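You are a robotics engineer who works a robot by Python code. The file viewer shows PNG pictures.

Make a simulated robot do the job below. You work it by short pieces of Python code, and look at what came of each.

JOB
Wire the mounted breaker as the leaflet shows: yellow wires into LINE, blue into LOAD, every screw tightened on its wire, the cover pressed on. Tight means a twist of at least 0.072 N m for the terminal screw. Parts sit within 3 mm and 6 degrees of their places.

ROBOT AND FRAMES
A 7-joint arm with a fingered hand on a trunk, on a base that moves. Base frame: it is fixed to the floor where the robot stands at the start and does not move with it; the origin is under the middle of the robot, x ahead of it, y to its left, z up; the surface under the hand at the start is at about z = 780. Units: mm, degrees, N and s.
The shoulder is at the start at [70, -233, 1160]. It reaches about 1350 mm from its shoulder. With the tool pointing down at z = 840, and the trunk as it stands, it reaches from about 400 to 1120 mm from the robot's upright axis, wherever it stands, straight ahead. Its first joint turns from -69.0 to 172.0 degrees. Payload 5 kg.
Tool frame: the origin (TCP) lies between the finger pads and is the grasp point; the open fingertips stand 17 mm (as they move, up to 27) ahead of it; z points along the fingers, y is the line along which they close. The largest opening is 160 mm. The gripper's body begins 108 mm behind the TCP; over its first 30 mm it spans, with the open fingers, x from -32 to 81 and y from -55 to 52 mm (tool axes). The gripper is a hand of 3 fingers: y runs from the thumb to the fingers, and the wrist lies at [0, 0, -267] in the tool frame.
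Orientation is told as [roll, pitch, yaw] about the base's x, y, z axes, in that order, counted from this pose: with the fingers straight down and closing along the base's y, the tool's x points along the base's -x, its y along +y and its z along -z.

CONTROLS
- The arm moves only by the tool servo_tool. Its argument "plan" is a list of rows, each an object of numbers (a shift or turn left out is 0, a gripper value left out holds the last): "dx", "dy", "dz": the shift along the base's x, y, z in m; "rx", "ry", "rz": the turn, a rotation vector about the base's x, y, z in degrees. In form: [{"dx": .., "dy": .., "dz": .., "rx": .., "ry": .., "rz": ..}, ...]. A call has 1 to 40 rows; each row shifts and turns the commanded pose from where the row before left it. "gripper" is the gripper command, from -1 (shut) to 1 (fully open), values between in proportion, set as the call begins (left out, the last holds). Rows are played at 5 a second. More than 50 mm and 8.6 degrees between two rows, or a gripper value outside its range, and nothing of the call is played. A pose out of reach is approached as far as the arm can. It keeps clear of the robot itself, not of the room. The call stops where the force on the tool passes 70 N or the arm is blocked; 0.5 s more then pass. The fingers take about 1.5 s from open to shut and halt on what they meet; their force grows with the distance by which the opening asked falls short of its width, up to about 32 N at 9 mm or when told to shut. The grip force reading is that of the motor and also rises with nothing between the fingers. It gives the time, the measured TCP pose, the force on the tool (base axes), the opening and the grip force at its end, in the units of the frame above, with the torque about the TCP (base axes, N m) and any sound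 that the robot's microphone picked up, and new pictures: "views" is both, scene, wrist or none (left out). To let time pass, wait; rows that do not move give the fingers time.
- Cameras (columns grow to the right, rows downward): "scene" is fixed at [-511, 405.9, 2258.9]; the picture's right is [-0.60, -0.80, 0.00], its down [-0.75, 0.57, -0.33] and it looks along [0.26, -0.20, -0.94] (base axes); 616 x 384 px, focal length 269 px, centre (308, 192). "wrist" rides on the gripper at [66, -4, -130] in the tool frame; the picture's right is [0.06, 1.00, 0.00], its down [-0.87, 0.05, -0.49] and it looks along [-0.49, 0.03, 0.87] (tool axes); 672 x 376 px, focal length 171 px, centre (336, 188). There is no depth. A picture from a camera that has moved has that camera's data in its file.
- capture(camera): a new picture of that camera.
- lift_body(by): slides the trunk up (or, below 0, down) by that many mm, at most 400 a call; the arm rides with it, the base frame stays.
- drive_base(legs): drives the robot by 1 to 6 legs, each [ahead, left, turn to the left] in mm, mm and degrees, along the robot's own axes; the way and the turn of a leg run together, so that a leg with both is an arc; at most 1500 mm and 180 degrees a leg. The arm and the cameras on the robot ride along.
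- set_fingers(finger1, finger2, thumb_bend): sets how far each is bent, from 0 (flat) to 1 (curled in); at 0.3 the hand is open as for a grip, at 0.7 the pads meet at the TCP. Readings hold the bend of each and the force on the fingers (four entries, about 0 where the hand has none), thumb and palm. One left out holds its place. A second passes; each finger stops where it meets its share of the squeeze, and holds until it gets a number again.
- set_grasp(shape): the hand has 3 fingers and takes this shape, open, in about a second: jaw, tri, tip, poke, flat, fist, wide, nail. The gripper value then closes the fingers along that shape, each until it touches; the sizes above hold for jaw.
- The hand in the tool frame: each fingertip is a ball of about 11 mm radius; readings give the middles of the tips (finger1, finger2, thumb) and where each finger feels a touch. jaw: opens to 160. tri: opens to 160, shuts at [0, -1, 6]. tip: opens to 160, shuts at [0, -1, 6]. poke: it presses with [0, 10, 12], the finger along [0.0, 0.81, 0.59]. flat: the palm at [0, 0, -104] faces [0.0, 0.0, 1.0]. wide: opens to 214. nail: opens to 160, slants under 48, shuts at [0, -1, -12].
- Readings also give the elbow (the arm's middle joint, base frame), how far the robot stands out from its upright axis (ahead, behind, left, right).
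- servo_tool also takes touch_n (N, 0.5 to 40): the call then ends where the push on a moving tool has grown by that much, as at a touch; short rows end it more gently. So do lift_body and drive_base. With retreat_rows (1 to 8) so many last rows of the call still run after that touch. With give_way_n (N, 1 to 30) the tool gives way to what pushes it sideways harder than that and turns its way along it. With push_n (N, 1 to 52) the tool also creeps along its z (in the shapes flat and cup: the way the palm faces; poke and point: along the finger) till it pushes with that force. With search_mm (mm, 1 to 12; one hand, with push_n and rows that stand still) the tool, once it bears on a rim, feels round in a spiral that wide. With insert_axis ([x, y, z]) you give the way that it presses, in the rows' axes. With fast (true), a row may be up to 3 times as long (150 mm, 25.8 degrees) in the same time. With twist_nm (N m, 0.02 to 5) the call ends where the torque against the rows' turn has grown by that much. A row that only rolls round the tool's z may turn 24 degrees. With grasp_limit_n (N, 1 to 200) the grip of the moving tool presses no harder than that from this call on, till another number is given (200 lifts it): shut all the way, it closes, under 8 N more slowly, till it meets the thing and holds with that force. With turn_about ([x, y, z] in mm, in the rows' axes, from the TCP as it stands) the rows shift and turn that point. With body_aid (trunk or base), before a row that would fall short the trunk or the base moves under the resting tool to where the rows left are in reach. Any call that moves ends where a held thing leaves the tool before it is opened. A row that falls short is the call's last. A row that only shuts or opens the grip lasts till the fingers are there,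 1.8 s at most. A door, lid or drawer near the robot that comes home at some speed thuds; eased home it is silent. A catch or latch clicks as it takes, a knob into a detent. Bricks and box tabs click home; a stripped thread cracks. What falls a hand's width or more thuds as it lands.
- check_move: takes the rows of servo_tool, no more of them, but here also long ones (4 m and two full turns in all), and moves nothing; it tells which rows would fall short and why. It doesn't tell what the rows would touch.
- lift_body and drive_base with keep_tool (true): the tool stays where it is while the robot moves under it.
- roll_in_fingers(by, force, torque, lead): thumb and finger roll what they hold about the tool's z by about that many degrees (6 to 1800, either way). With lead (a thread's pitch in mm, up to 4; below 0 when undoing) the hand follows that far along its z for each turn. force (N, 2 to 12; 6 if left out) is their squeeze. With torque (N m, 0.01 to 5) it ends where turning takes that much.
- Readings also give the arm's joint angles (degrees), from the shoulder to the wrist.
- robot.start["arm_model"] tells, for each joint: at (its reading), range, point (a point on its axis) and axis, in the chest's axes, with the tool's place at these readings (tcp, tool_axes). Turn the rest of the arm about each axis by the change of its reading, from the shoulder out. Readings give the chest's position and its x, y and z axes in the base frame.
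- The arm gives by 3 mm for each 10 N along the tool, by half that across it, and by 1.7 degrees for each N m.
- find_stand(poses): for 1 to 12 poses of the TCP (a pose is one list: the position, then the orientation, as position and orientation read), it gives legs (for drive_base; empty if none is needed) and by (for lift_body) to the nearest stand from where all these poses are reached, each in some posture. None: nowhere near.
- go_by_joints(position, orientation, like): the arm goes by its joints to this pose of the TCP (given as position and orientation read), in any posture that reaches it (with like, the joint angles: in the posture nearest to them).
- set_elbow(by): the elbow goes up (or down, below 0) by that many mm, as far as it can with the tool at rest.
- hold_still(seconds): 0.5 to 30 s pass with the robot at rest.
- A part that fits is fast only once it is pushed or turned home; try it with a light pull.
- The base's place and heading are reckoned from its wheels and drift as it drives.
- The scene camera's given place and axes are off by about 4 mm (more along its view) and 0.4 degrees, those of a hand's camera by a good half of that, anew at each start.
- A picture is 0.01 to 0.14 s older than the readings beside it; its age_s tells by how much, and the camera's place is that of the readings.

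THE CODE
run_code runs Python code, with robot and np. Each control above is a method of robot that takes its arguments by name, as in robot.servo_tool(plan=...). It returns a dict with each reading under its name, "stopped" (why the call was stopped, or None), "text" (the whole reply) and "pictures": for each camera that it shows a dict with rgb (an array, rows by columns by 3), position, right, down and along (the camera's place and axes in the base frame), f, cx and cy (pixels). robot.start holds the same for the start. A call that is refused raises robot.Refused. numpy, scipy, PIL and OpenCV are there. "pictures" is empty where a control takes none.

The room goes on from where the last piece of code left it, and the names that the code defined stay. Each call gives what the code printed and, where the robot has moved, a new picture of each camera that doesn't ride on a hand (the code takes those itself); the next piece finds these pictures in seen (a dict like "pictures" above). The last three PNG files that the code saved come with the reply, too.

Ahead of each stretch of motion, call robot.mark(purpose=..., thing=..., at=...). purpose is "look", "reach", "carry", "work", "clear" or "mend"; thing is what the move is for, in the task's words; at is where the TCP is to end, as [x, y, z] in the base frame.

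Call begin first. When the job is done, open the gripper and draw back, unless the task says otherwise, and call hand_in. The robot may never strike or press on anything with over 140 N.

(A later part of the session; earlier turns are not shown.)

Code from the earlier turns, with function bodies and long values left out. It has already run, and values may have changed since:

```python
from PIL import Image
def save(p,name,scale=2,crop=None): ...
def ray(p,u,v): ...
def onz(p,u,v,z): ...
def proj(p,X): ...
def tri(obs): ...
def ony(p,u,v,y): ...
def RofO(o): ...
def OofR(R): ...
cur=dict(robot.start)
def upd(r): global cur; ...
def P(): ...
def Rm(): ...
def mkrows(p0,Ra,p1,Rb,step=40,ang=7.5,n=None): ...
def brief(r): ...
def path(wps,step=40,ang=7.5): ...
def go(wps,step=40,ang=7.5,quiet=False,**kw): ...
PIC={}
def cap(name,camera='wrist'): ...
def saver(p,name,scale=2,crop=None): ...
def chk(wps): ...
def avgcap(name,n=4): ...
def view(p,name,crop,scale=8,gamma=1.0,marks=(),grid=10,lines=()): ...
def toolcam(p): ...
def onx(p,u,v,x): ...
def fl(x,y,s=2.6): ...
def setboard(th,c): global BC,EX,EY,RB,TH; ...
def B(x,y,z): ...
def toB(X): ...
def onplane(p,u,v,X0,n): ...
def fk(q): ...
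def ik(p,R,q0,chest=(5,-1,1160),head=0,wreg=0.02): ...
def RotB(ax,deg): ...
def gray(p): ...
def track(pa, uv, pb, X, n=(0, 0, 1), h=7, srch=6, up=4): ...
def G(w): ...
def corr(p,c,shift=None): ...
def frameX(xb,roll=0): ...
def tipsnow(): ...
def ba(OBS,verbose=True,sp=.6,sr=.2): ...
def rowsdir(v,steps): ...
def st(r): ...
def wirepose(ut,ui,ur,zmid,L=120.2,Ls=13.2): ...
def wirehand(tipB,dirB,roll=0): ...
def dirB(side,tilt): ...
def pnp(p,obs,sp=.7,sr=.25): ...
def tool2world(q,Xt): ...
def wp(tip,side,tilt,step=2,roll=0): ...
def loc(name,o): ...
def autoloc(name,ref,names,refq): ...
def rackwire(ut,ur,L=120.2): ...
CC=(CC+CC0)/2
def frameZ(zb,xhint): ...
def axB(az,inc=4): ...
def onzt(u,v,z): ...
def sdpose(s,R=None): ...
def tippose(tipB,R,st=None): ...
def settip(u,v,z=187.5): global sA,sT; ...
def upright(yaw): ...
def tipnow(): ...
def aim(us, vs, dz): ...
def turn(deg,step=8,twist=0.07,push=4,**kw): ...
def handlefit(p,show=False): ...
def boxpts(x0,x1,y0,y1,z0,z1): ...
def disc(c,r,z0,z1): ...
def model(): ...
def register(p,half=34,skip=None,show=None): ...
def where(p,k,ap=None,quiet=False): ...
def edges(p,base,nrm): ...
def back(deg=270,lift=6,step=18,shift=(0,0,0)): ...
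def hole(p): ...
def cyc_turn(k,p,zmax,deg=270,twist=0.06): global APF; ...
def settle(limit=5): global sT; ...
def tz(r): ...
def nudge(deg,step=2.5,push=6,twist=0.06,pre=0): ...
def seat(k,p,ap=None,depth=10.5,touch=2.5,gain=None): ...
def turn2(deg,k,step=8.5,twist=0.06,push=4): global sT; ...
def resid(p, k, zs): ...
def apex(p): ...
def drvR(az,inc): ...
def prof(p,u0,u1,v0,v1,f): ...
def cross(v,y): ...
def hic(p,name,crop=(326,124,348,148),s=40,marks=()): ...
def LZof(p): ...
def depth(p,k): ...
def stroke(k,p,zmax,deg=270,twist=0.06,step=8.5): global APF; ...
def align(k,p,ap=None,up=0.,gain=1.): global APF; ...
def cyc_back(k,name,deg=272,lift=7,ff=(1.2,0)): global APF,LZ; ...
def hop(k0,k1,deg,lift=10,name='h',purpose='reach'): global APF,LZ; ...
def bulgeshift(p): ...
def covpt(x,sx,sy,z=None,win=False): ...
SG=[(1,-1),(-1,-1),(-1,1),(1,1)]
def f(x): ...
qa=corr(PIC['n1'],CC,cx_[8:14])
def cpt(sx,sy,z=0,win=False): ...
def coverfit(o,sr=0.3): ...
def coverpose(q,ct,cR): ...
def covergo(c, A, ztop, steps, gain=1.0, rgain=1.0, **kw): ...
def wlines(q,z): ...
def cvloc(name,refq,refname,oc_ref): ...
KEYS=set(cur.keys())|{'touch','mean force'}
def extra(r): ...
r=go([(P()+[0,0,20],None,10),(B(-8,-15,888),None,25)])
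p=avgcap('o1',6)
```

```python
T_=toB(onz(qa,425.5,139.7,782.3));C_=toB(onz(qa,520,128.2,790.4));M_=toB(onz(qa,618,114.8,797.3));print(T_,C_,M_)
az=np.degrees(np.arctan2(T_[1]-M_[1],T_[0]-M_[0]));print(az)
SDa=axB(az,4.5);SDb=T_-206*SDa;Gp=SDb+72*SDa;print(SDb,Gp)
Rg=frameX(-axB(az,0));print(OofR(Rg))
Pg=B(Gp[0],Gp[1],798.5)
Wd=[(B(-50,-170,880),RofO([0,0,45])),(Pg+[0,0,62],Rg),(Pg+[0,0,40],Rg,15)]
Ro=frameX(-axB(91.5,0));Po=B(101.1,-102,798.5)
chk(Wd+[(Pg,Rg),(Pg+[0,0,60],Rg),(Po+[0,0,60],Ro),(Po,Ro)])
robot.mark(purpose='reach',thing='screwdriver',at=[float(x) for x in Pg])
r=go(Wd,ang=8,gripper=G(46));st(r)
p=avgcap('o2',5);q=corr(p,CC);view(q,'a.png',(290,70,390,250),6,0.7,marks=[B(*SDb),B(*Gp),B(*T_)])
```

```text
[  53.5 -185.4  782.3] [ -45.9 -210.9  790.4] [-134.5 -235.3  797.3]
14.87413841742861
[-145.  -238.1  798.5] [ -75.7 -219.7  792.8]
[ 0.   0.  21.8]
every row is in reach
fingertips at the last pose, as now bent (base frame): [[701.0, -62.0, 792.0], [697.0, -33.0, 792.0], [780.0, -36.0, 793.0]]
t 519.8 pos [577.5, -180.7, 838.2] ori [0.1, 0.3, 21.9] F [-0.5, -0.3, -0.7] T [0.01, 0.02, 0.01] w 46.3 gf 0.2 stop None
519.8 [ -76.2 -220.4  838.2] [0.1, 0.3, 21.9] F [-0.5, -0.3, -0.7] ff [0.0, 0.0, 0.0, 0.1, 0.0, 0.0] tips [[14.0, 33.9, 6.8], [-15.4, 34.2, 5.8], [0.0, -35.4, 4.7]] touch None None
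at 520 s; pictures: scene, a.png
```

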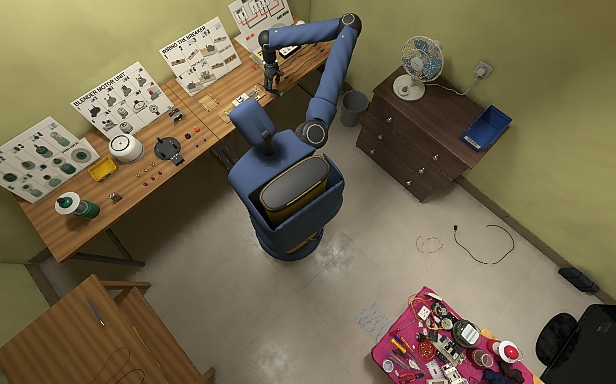

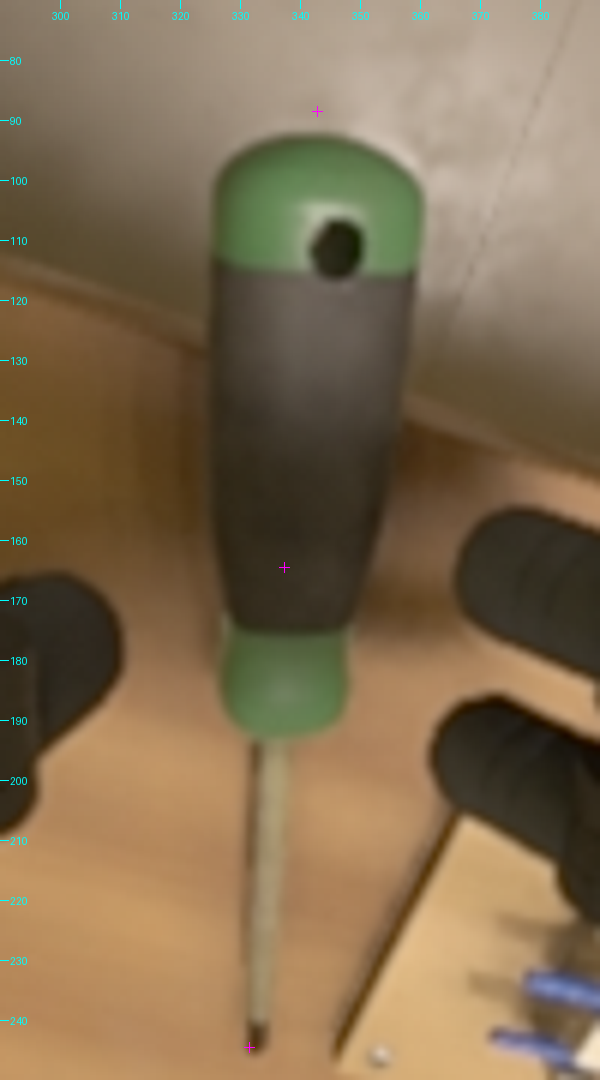

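```python
Pg=Pg-Rg[:,0]*3+Rg[:,1]*0.8
r=go([(Pg+[0,0,14],Rg,13),(Pg,Rg,5)],touch_n=4,gripper=G(40));st(r)
p=avgcap('o3',3);view(p,'a.png',(290,60,390,270),5,0.7);view(PIC['s5'],'c.png',(290,60,390,270),5,0.7)
if r['stopped'] is None:
    r=upd(robot.servo_tool(plan=[{}],gripper=-1,grasp_limit_n=7));st(r);print(r['grip_width'],r['gripper_force'])
    robot.mark(purpose='carry',thing='screwdriver back to its place',at=[float(x) for x in Po])
    r=upd(robot.servo_tool(plan=rowsdir([0,0,1],[4,6,8])));st(r)
    p=avgcap('o4',3);view(p,'b.png',(290,60,390,270),5,0.7)
```

```text
t 521.8 pos [580.4, -177.8, 798.5] ori [0.1, -0.1, 21.9] F [0.1, 0.2, 1.8] T [0.03, 0.04, 0.03] w 40.7 gf 0.0 stop None
521.8 [ -73.  -217.9  798.5] [0.1, -0.1, 21.9] F [0.1, 0.2, 1.8] ff [2.1, 0.0, 0.0, 0.0, 0.0, 0.0] tips [[15.2, 31.4, 5.6], [-15.2, 29.3, 5.7], [0.5, -31.8, 4.1]] touch [[18.4, 30.4, 18.8], None, None] None
523.1 [ -73.1 -217.8  798.5] [0.0, -0.2, 21.9] F [-0.23, 0.64, 2.16] ff [2.7, 1.9, 0.0, 0.1, 3.8, 0.0] tips [[15.2, 22.5, 6.7], [-14.9, 22.0, 6.7], [0.3, -24.3, 4.3]] touch [[16.5, 16.3, 7.2], [-13.4, 16.0, 10.4], [2.0, -15.3, 7.3]] None
24.5 7.1
524.1 [ -73.2 -217.9  816.4] [0.0, -0.4, 21.9] F [-0.3, -0.2, -1.8] ff [3.4, 2.3, 0.1, 0.1, 5.6, 0.0] tips [[15.2, 23.1, 6.7], [-14.5, 22.1, 5.9], [0.3, -24.3, 4.3]] touch [[15.4, 15.4, 5.3], [-15.7, 13.2, 5.2], [2.0, -14.2, 6.0]] None
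at 524 s; pictures: scene, a.png, c.png, b.png
```

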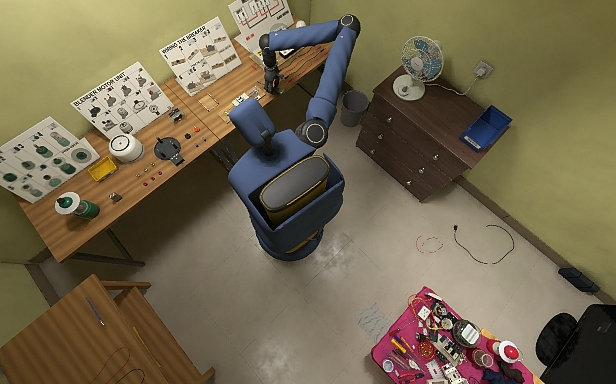

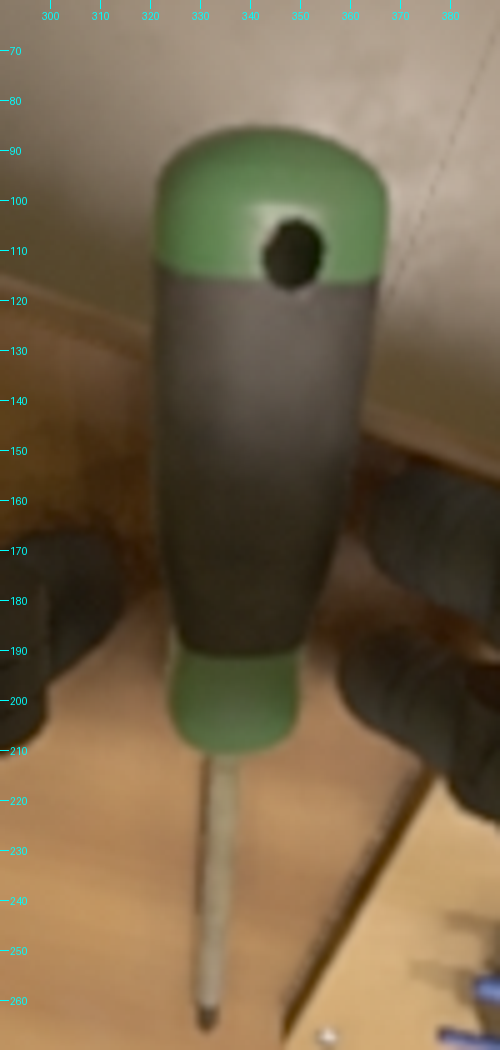

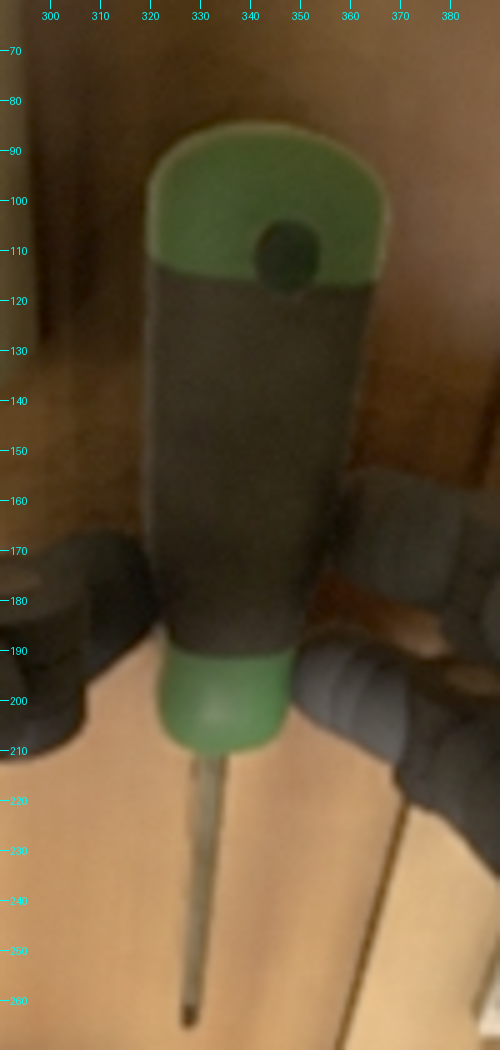

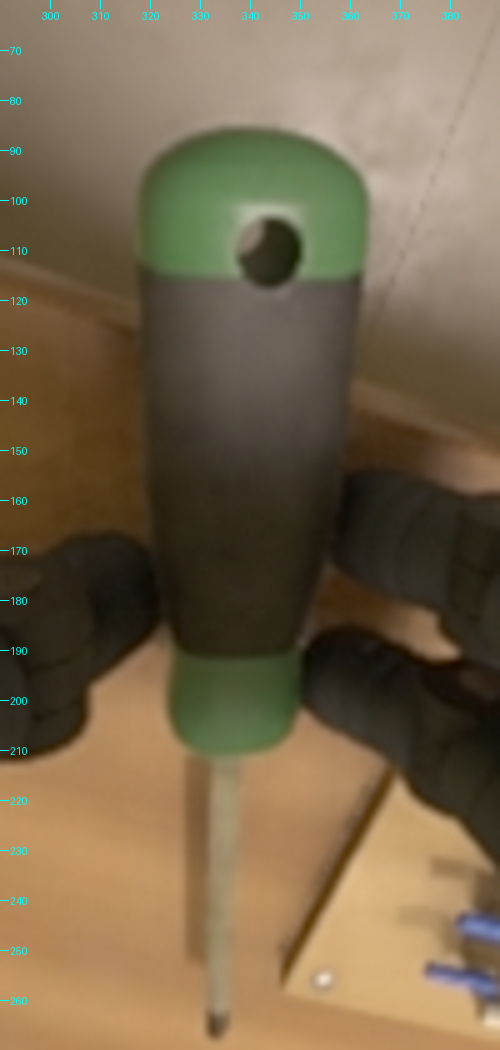

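```python
tt=onzt(333.3,267.5,16.5);bb=onzt(340,85.3,0.);print(tt,bb,np.linalg.norm(tt-bb))
ang=np.degrees(np.arctan2(-(tt-bb)[1],-(tt-bb)[0]));print(ang)
Ro=frameX(-axB(91.5,0))@RotB([0,0,1],-ang)
Po=B(103,-174,798.5)-Ro@bb;Po[2]=798.5;print(toB(Po),toB(Po+Ro@tt),OofR(Ro))
We=[(B(-60,-212,850),RofO([0,0,28]),20),(B(30,-160,858),RofO([0,0,66]),30),(Po+[0,0,45],Ro,30),(Po+[0,0,12],Ro,14)]
chk(We+[(Po,Ro)])
r=go(We,ang=6);st(r)
p=avgcap('o5',3);view(p,'a.png',(260,50,420,290),4,0.7)
```

```text
[-136.9    3.    16.5] [71.7 -3.7  0. ] 209.4228295683155
-1.8488843299486635
[  99.7 -102.2  798.5] [ 97.5  34.7 782. ] [ 0.   0.  96.6]
every row is in reach
fingertips at the last pose, as now bent (base frame): [[717.0, -59.0, 791.0], [715.0, -29.0, 792.0], [762.0, -39.0, 793.0]]
t 528.2 pos [739.8, -41.0, 809.0] ori [0.0, 0.0, 96.6] F [-0.1, 0.2, -0.4] T [-0.03, 0.01, -0.03] w 24.1 gf 7.1 stop None
528.2 [ 101.8 -101.4  809. ] [0.0, 0.0, 96.6] F [-0.1, 0.2, -0.4] ff [3.5, 2.4, 0.1, 0.0, 5.6, 0.0] tips [[15.2, 23.1, 6.7], [-14.5, 22.1, 5.9], [0.3, -24.3, 4.3]] touch [[14.8, 14.6, 5.5], [-15.9, 13.2, 4.8], [1.9, -14.2, 5.6]] None
at 528 s; pictures: scene, a.png
```

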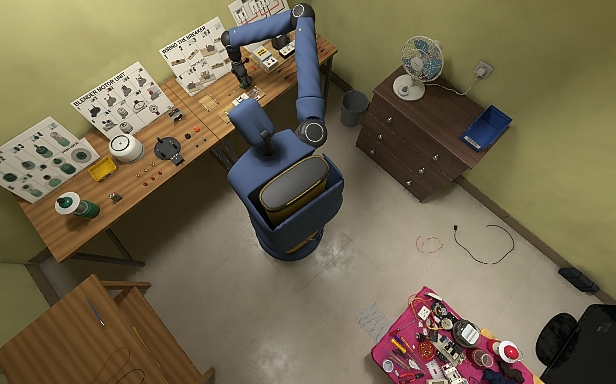

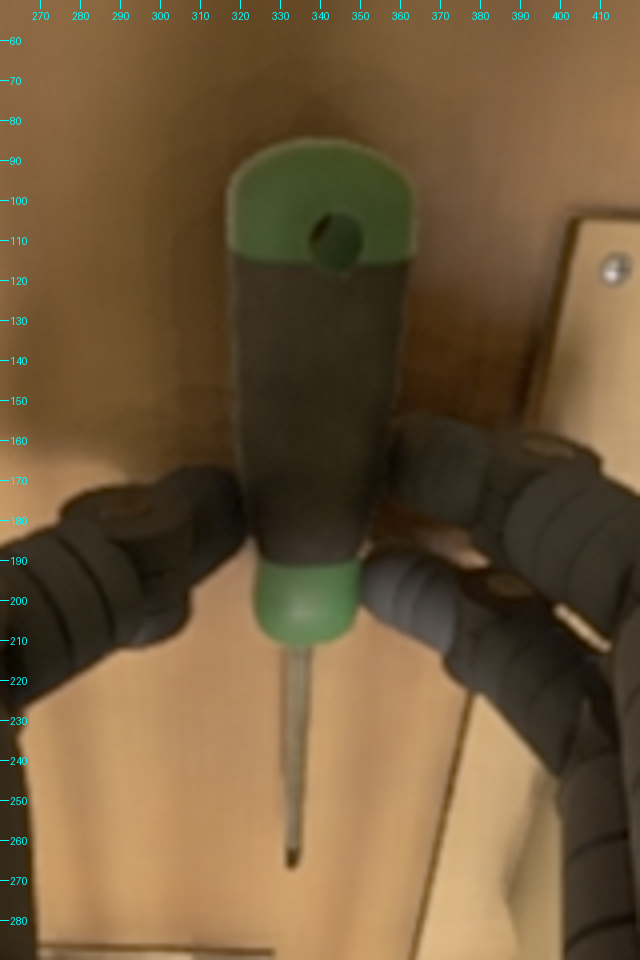

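```python
r=go([(Po-[0,0,1.5],Ro,2.5)],touch_n=2);st(r);print(extra(r))
robot.mark(purpose='clear',thing='screwdriver',at=[float(x) for x in B(40,-70,960)])
r=upd(robot.servo_tool(plan=[{}],gripper=G(40),grasp_limit_n=200));st(r);print(extra(r))
r=go([(P()+[0,0,22],None,11),(P()+[0,0,60],None,25)]);print(extra(r))
p=avgcap('o6',3);view(p,'a.png',(260,50,460,290),4,0.7,marks=[B(97.6,32,782.3),B(103,-174,798.5)])
```

```text
t 529.9 pos [736.6, -41.4, 800.1] ori [0.0, 0.0, 96.6] F [-0.2, -0.6, -0.7] T [0.0, 0.03, -0.03] w 24.1 gf 7.0 stop stopped in row 5: the force on the tool changed by as much as was asked; the commanded pose now lies on the row's line, as far along as the tool got
529.9 [  98.6 -101.4  800.1] [0.0, 0.0, 96.6] F [-0.2, -0.6, -0.7] ff [3.6, 2.5, 0.1, 0.0, 5.6, 0.1] tips [[15.2, 23.1, 6.7], [-14.5, 22.1, 5.9], [0.3, -24.3, 4.3]] touch [[15.4, 15.0, 5.5], [-16.1, 13.2, 4.4], [2.1, -14.3, 5.6]] stopped in row 5: the force on the tool changed by as much as was asked; the commanded pose now lies on the row's line, as far along as the tool got
{'stopped in row 5': "the force on the tool changed by as much as was asked; the commanded pose now lies on the row's line, as far along as the tool got"}
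531.1 [  98.7 -101.3  800.4] [0.0, 0.0, 96.6] F [-0.03, 0.09, -0.2] ff [0.0, 0.0, 0.0, 0.1, 0.0, 0.0] tips [[15.3, 30.1, 7.5], [-14.7, 28.9, 6.1], [-0.8, -32.1, 5.1]] touch None None
{}
t 532.4 pos [735.9, -43.2, 858.8] ori [-0.1, 0.0, 96.6] F [-0.6, 0.3, -0.6] T [0.04, -0.01, 0.04] w 38.7 gf 0.1 stop None
{}
at 532 s; pictures: scene, a.png
```

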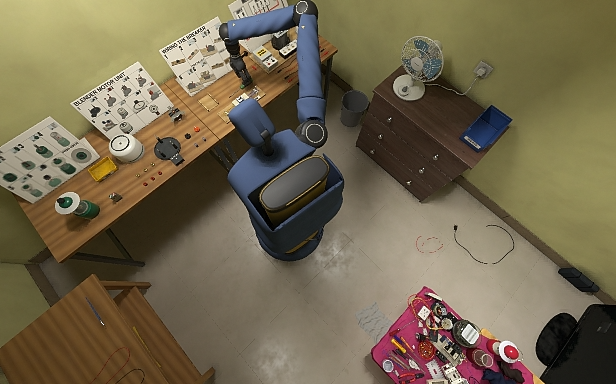

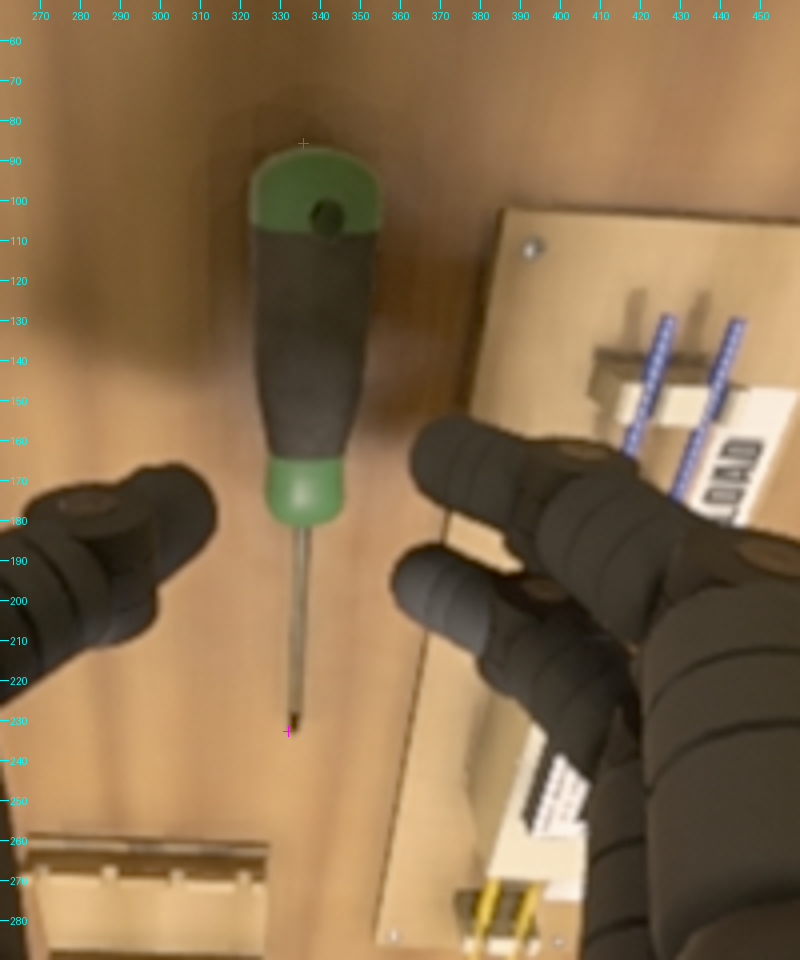

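```python
r=go([(B(75,-85,920),None,35),(B(10,-40,975),None,35)],gripper=1);st(r);print(extra(r))
p=avgcap('z1',6);q=corr(p,CC)
view(q,'a.png',(250,20,420,230),6,0.7,marks=[B(x,s*146,807.7) for x in(-9,9) for s in(-1,1)]+[B(sx*23.6,sy*52.3,829.5) for sx,sy in SG])
saver(p,'b.png',2)
s0_=robot.start['pictures']['scene'] if 'scene' in robot.start['pictures'] else None
s1_=robot.capture(camera='scene')['pictures']['scene']
if s0_ is not None:
    im=np.vstack([np.asarray(s_['rgb'])[0:230,40:360] for s_ in (s0_,s1_)]).astype('uint8');Image.fromarray(im).resize((960,1380),Image.LANCZOS).save('c.png')
```

```text
t 533.8 pos [641.4, 9.6, 975.4] ori [-0.3, 0.0, 96.6] F [-0.9, 0.9, 0.7] T [0.02, 0.01, -0.01] w 159.8 gf 0.1 stop None
533.8 [ 10.2 -39.2 975.4] [-0.3, 0.0, 96.6] F [-0.9, 0.9, 0.7] ff [0.0, 0.0, 0.0, 0.0, 0.0, 0.0] tips [[15.0, 91.1, 6.9], [-15.0, 89.6, 5.7], [0.0, -91.8, 4.7]] touch None None
{}
at 534 s; pictures: scene, a.png, b.png, c.png
```

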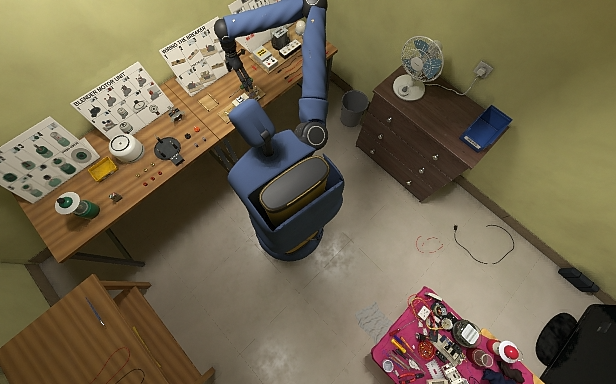

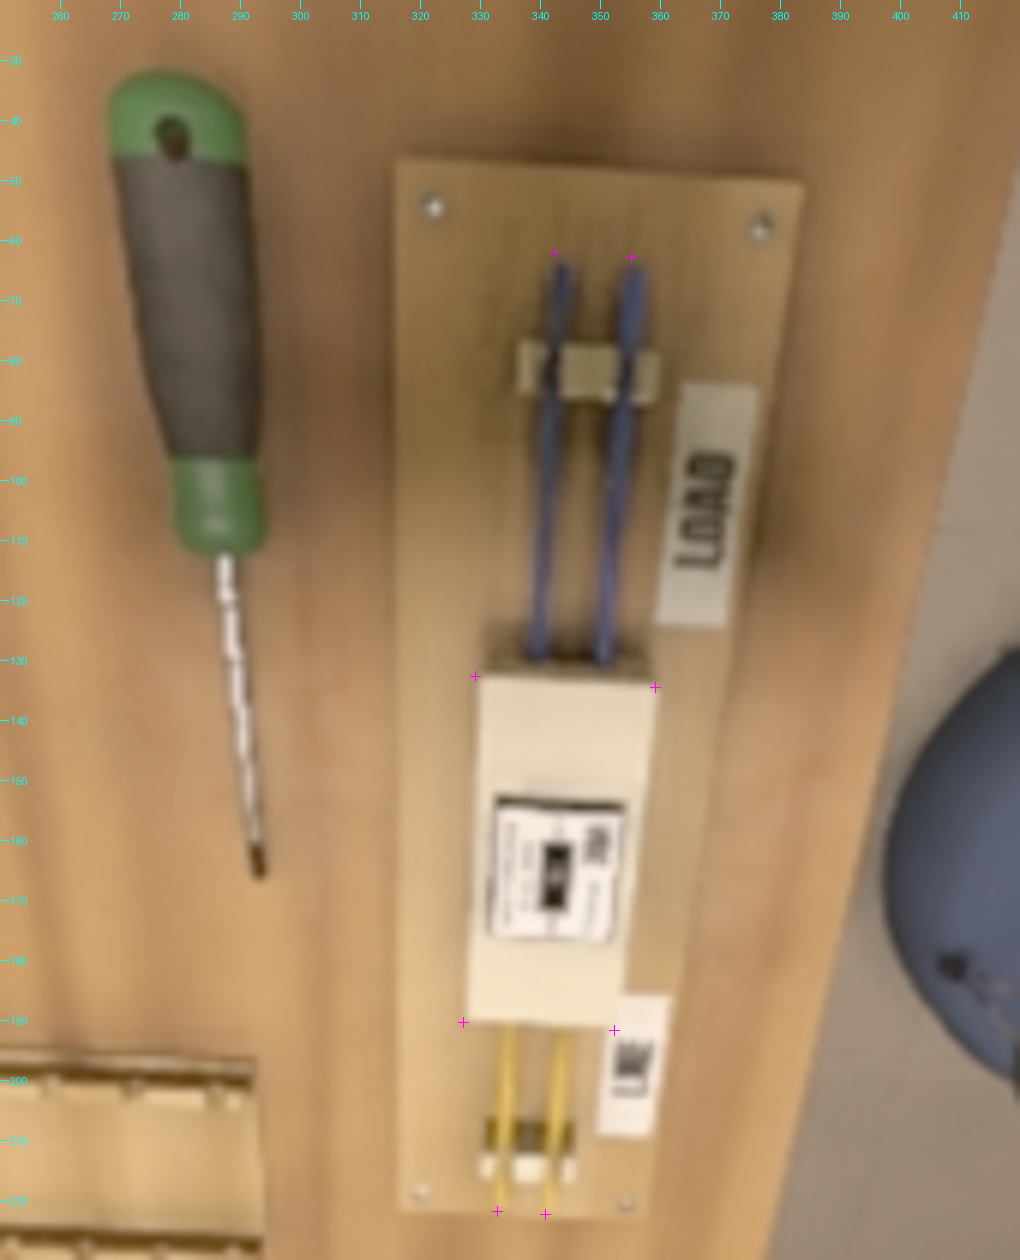

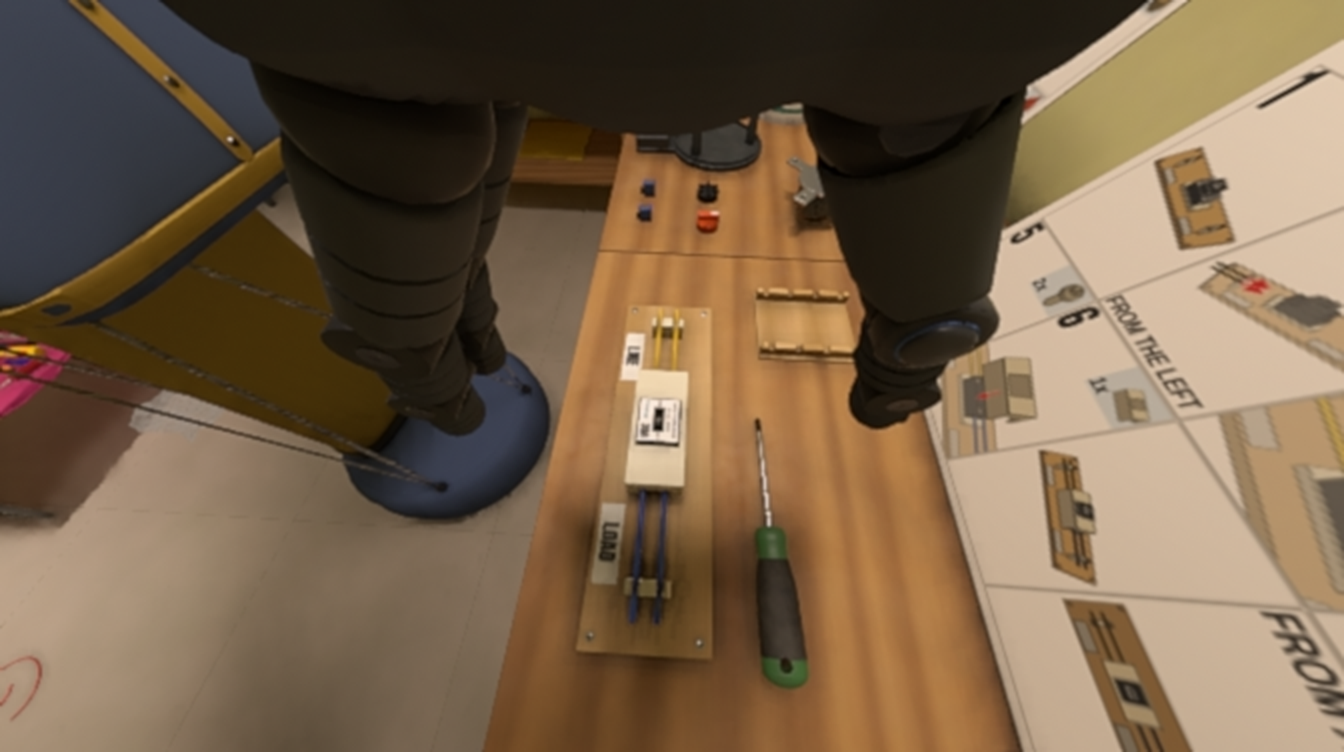

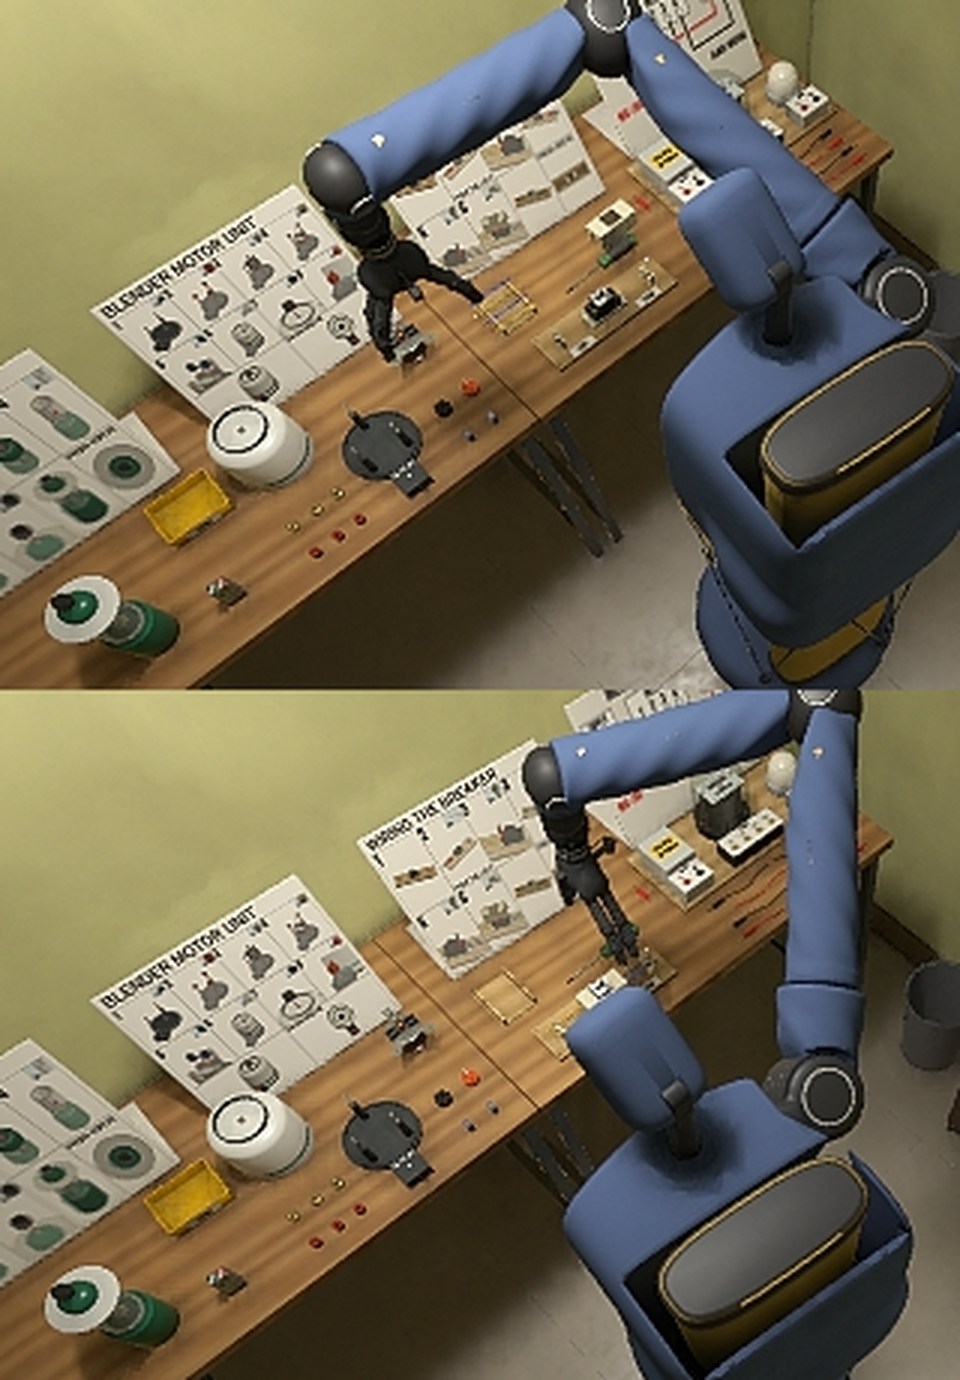

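Request:
hand_in()

```text
Handed in.
```

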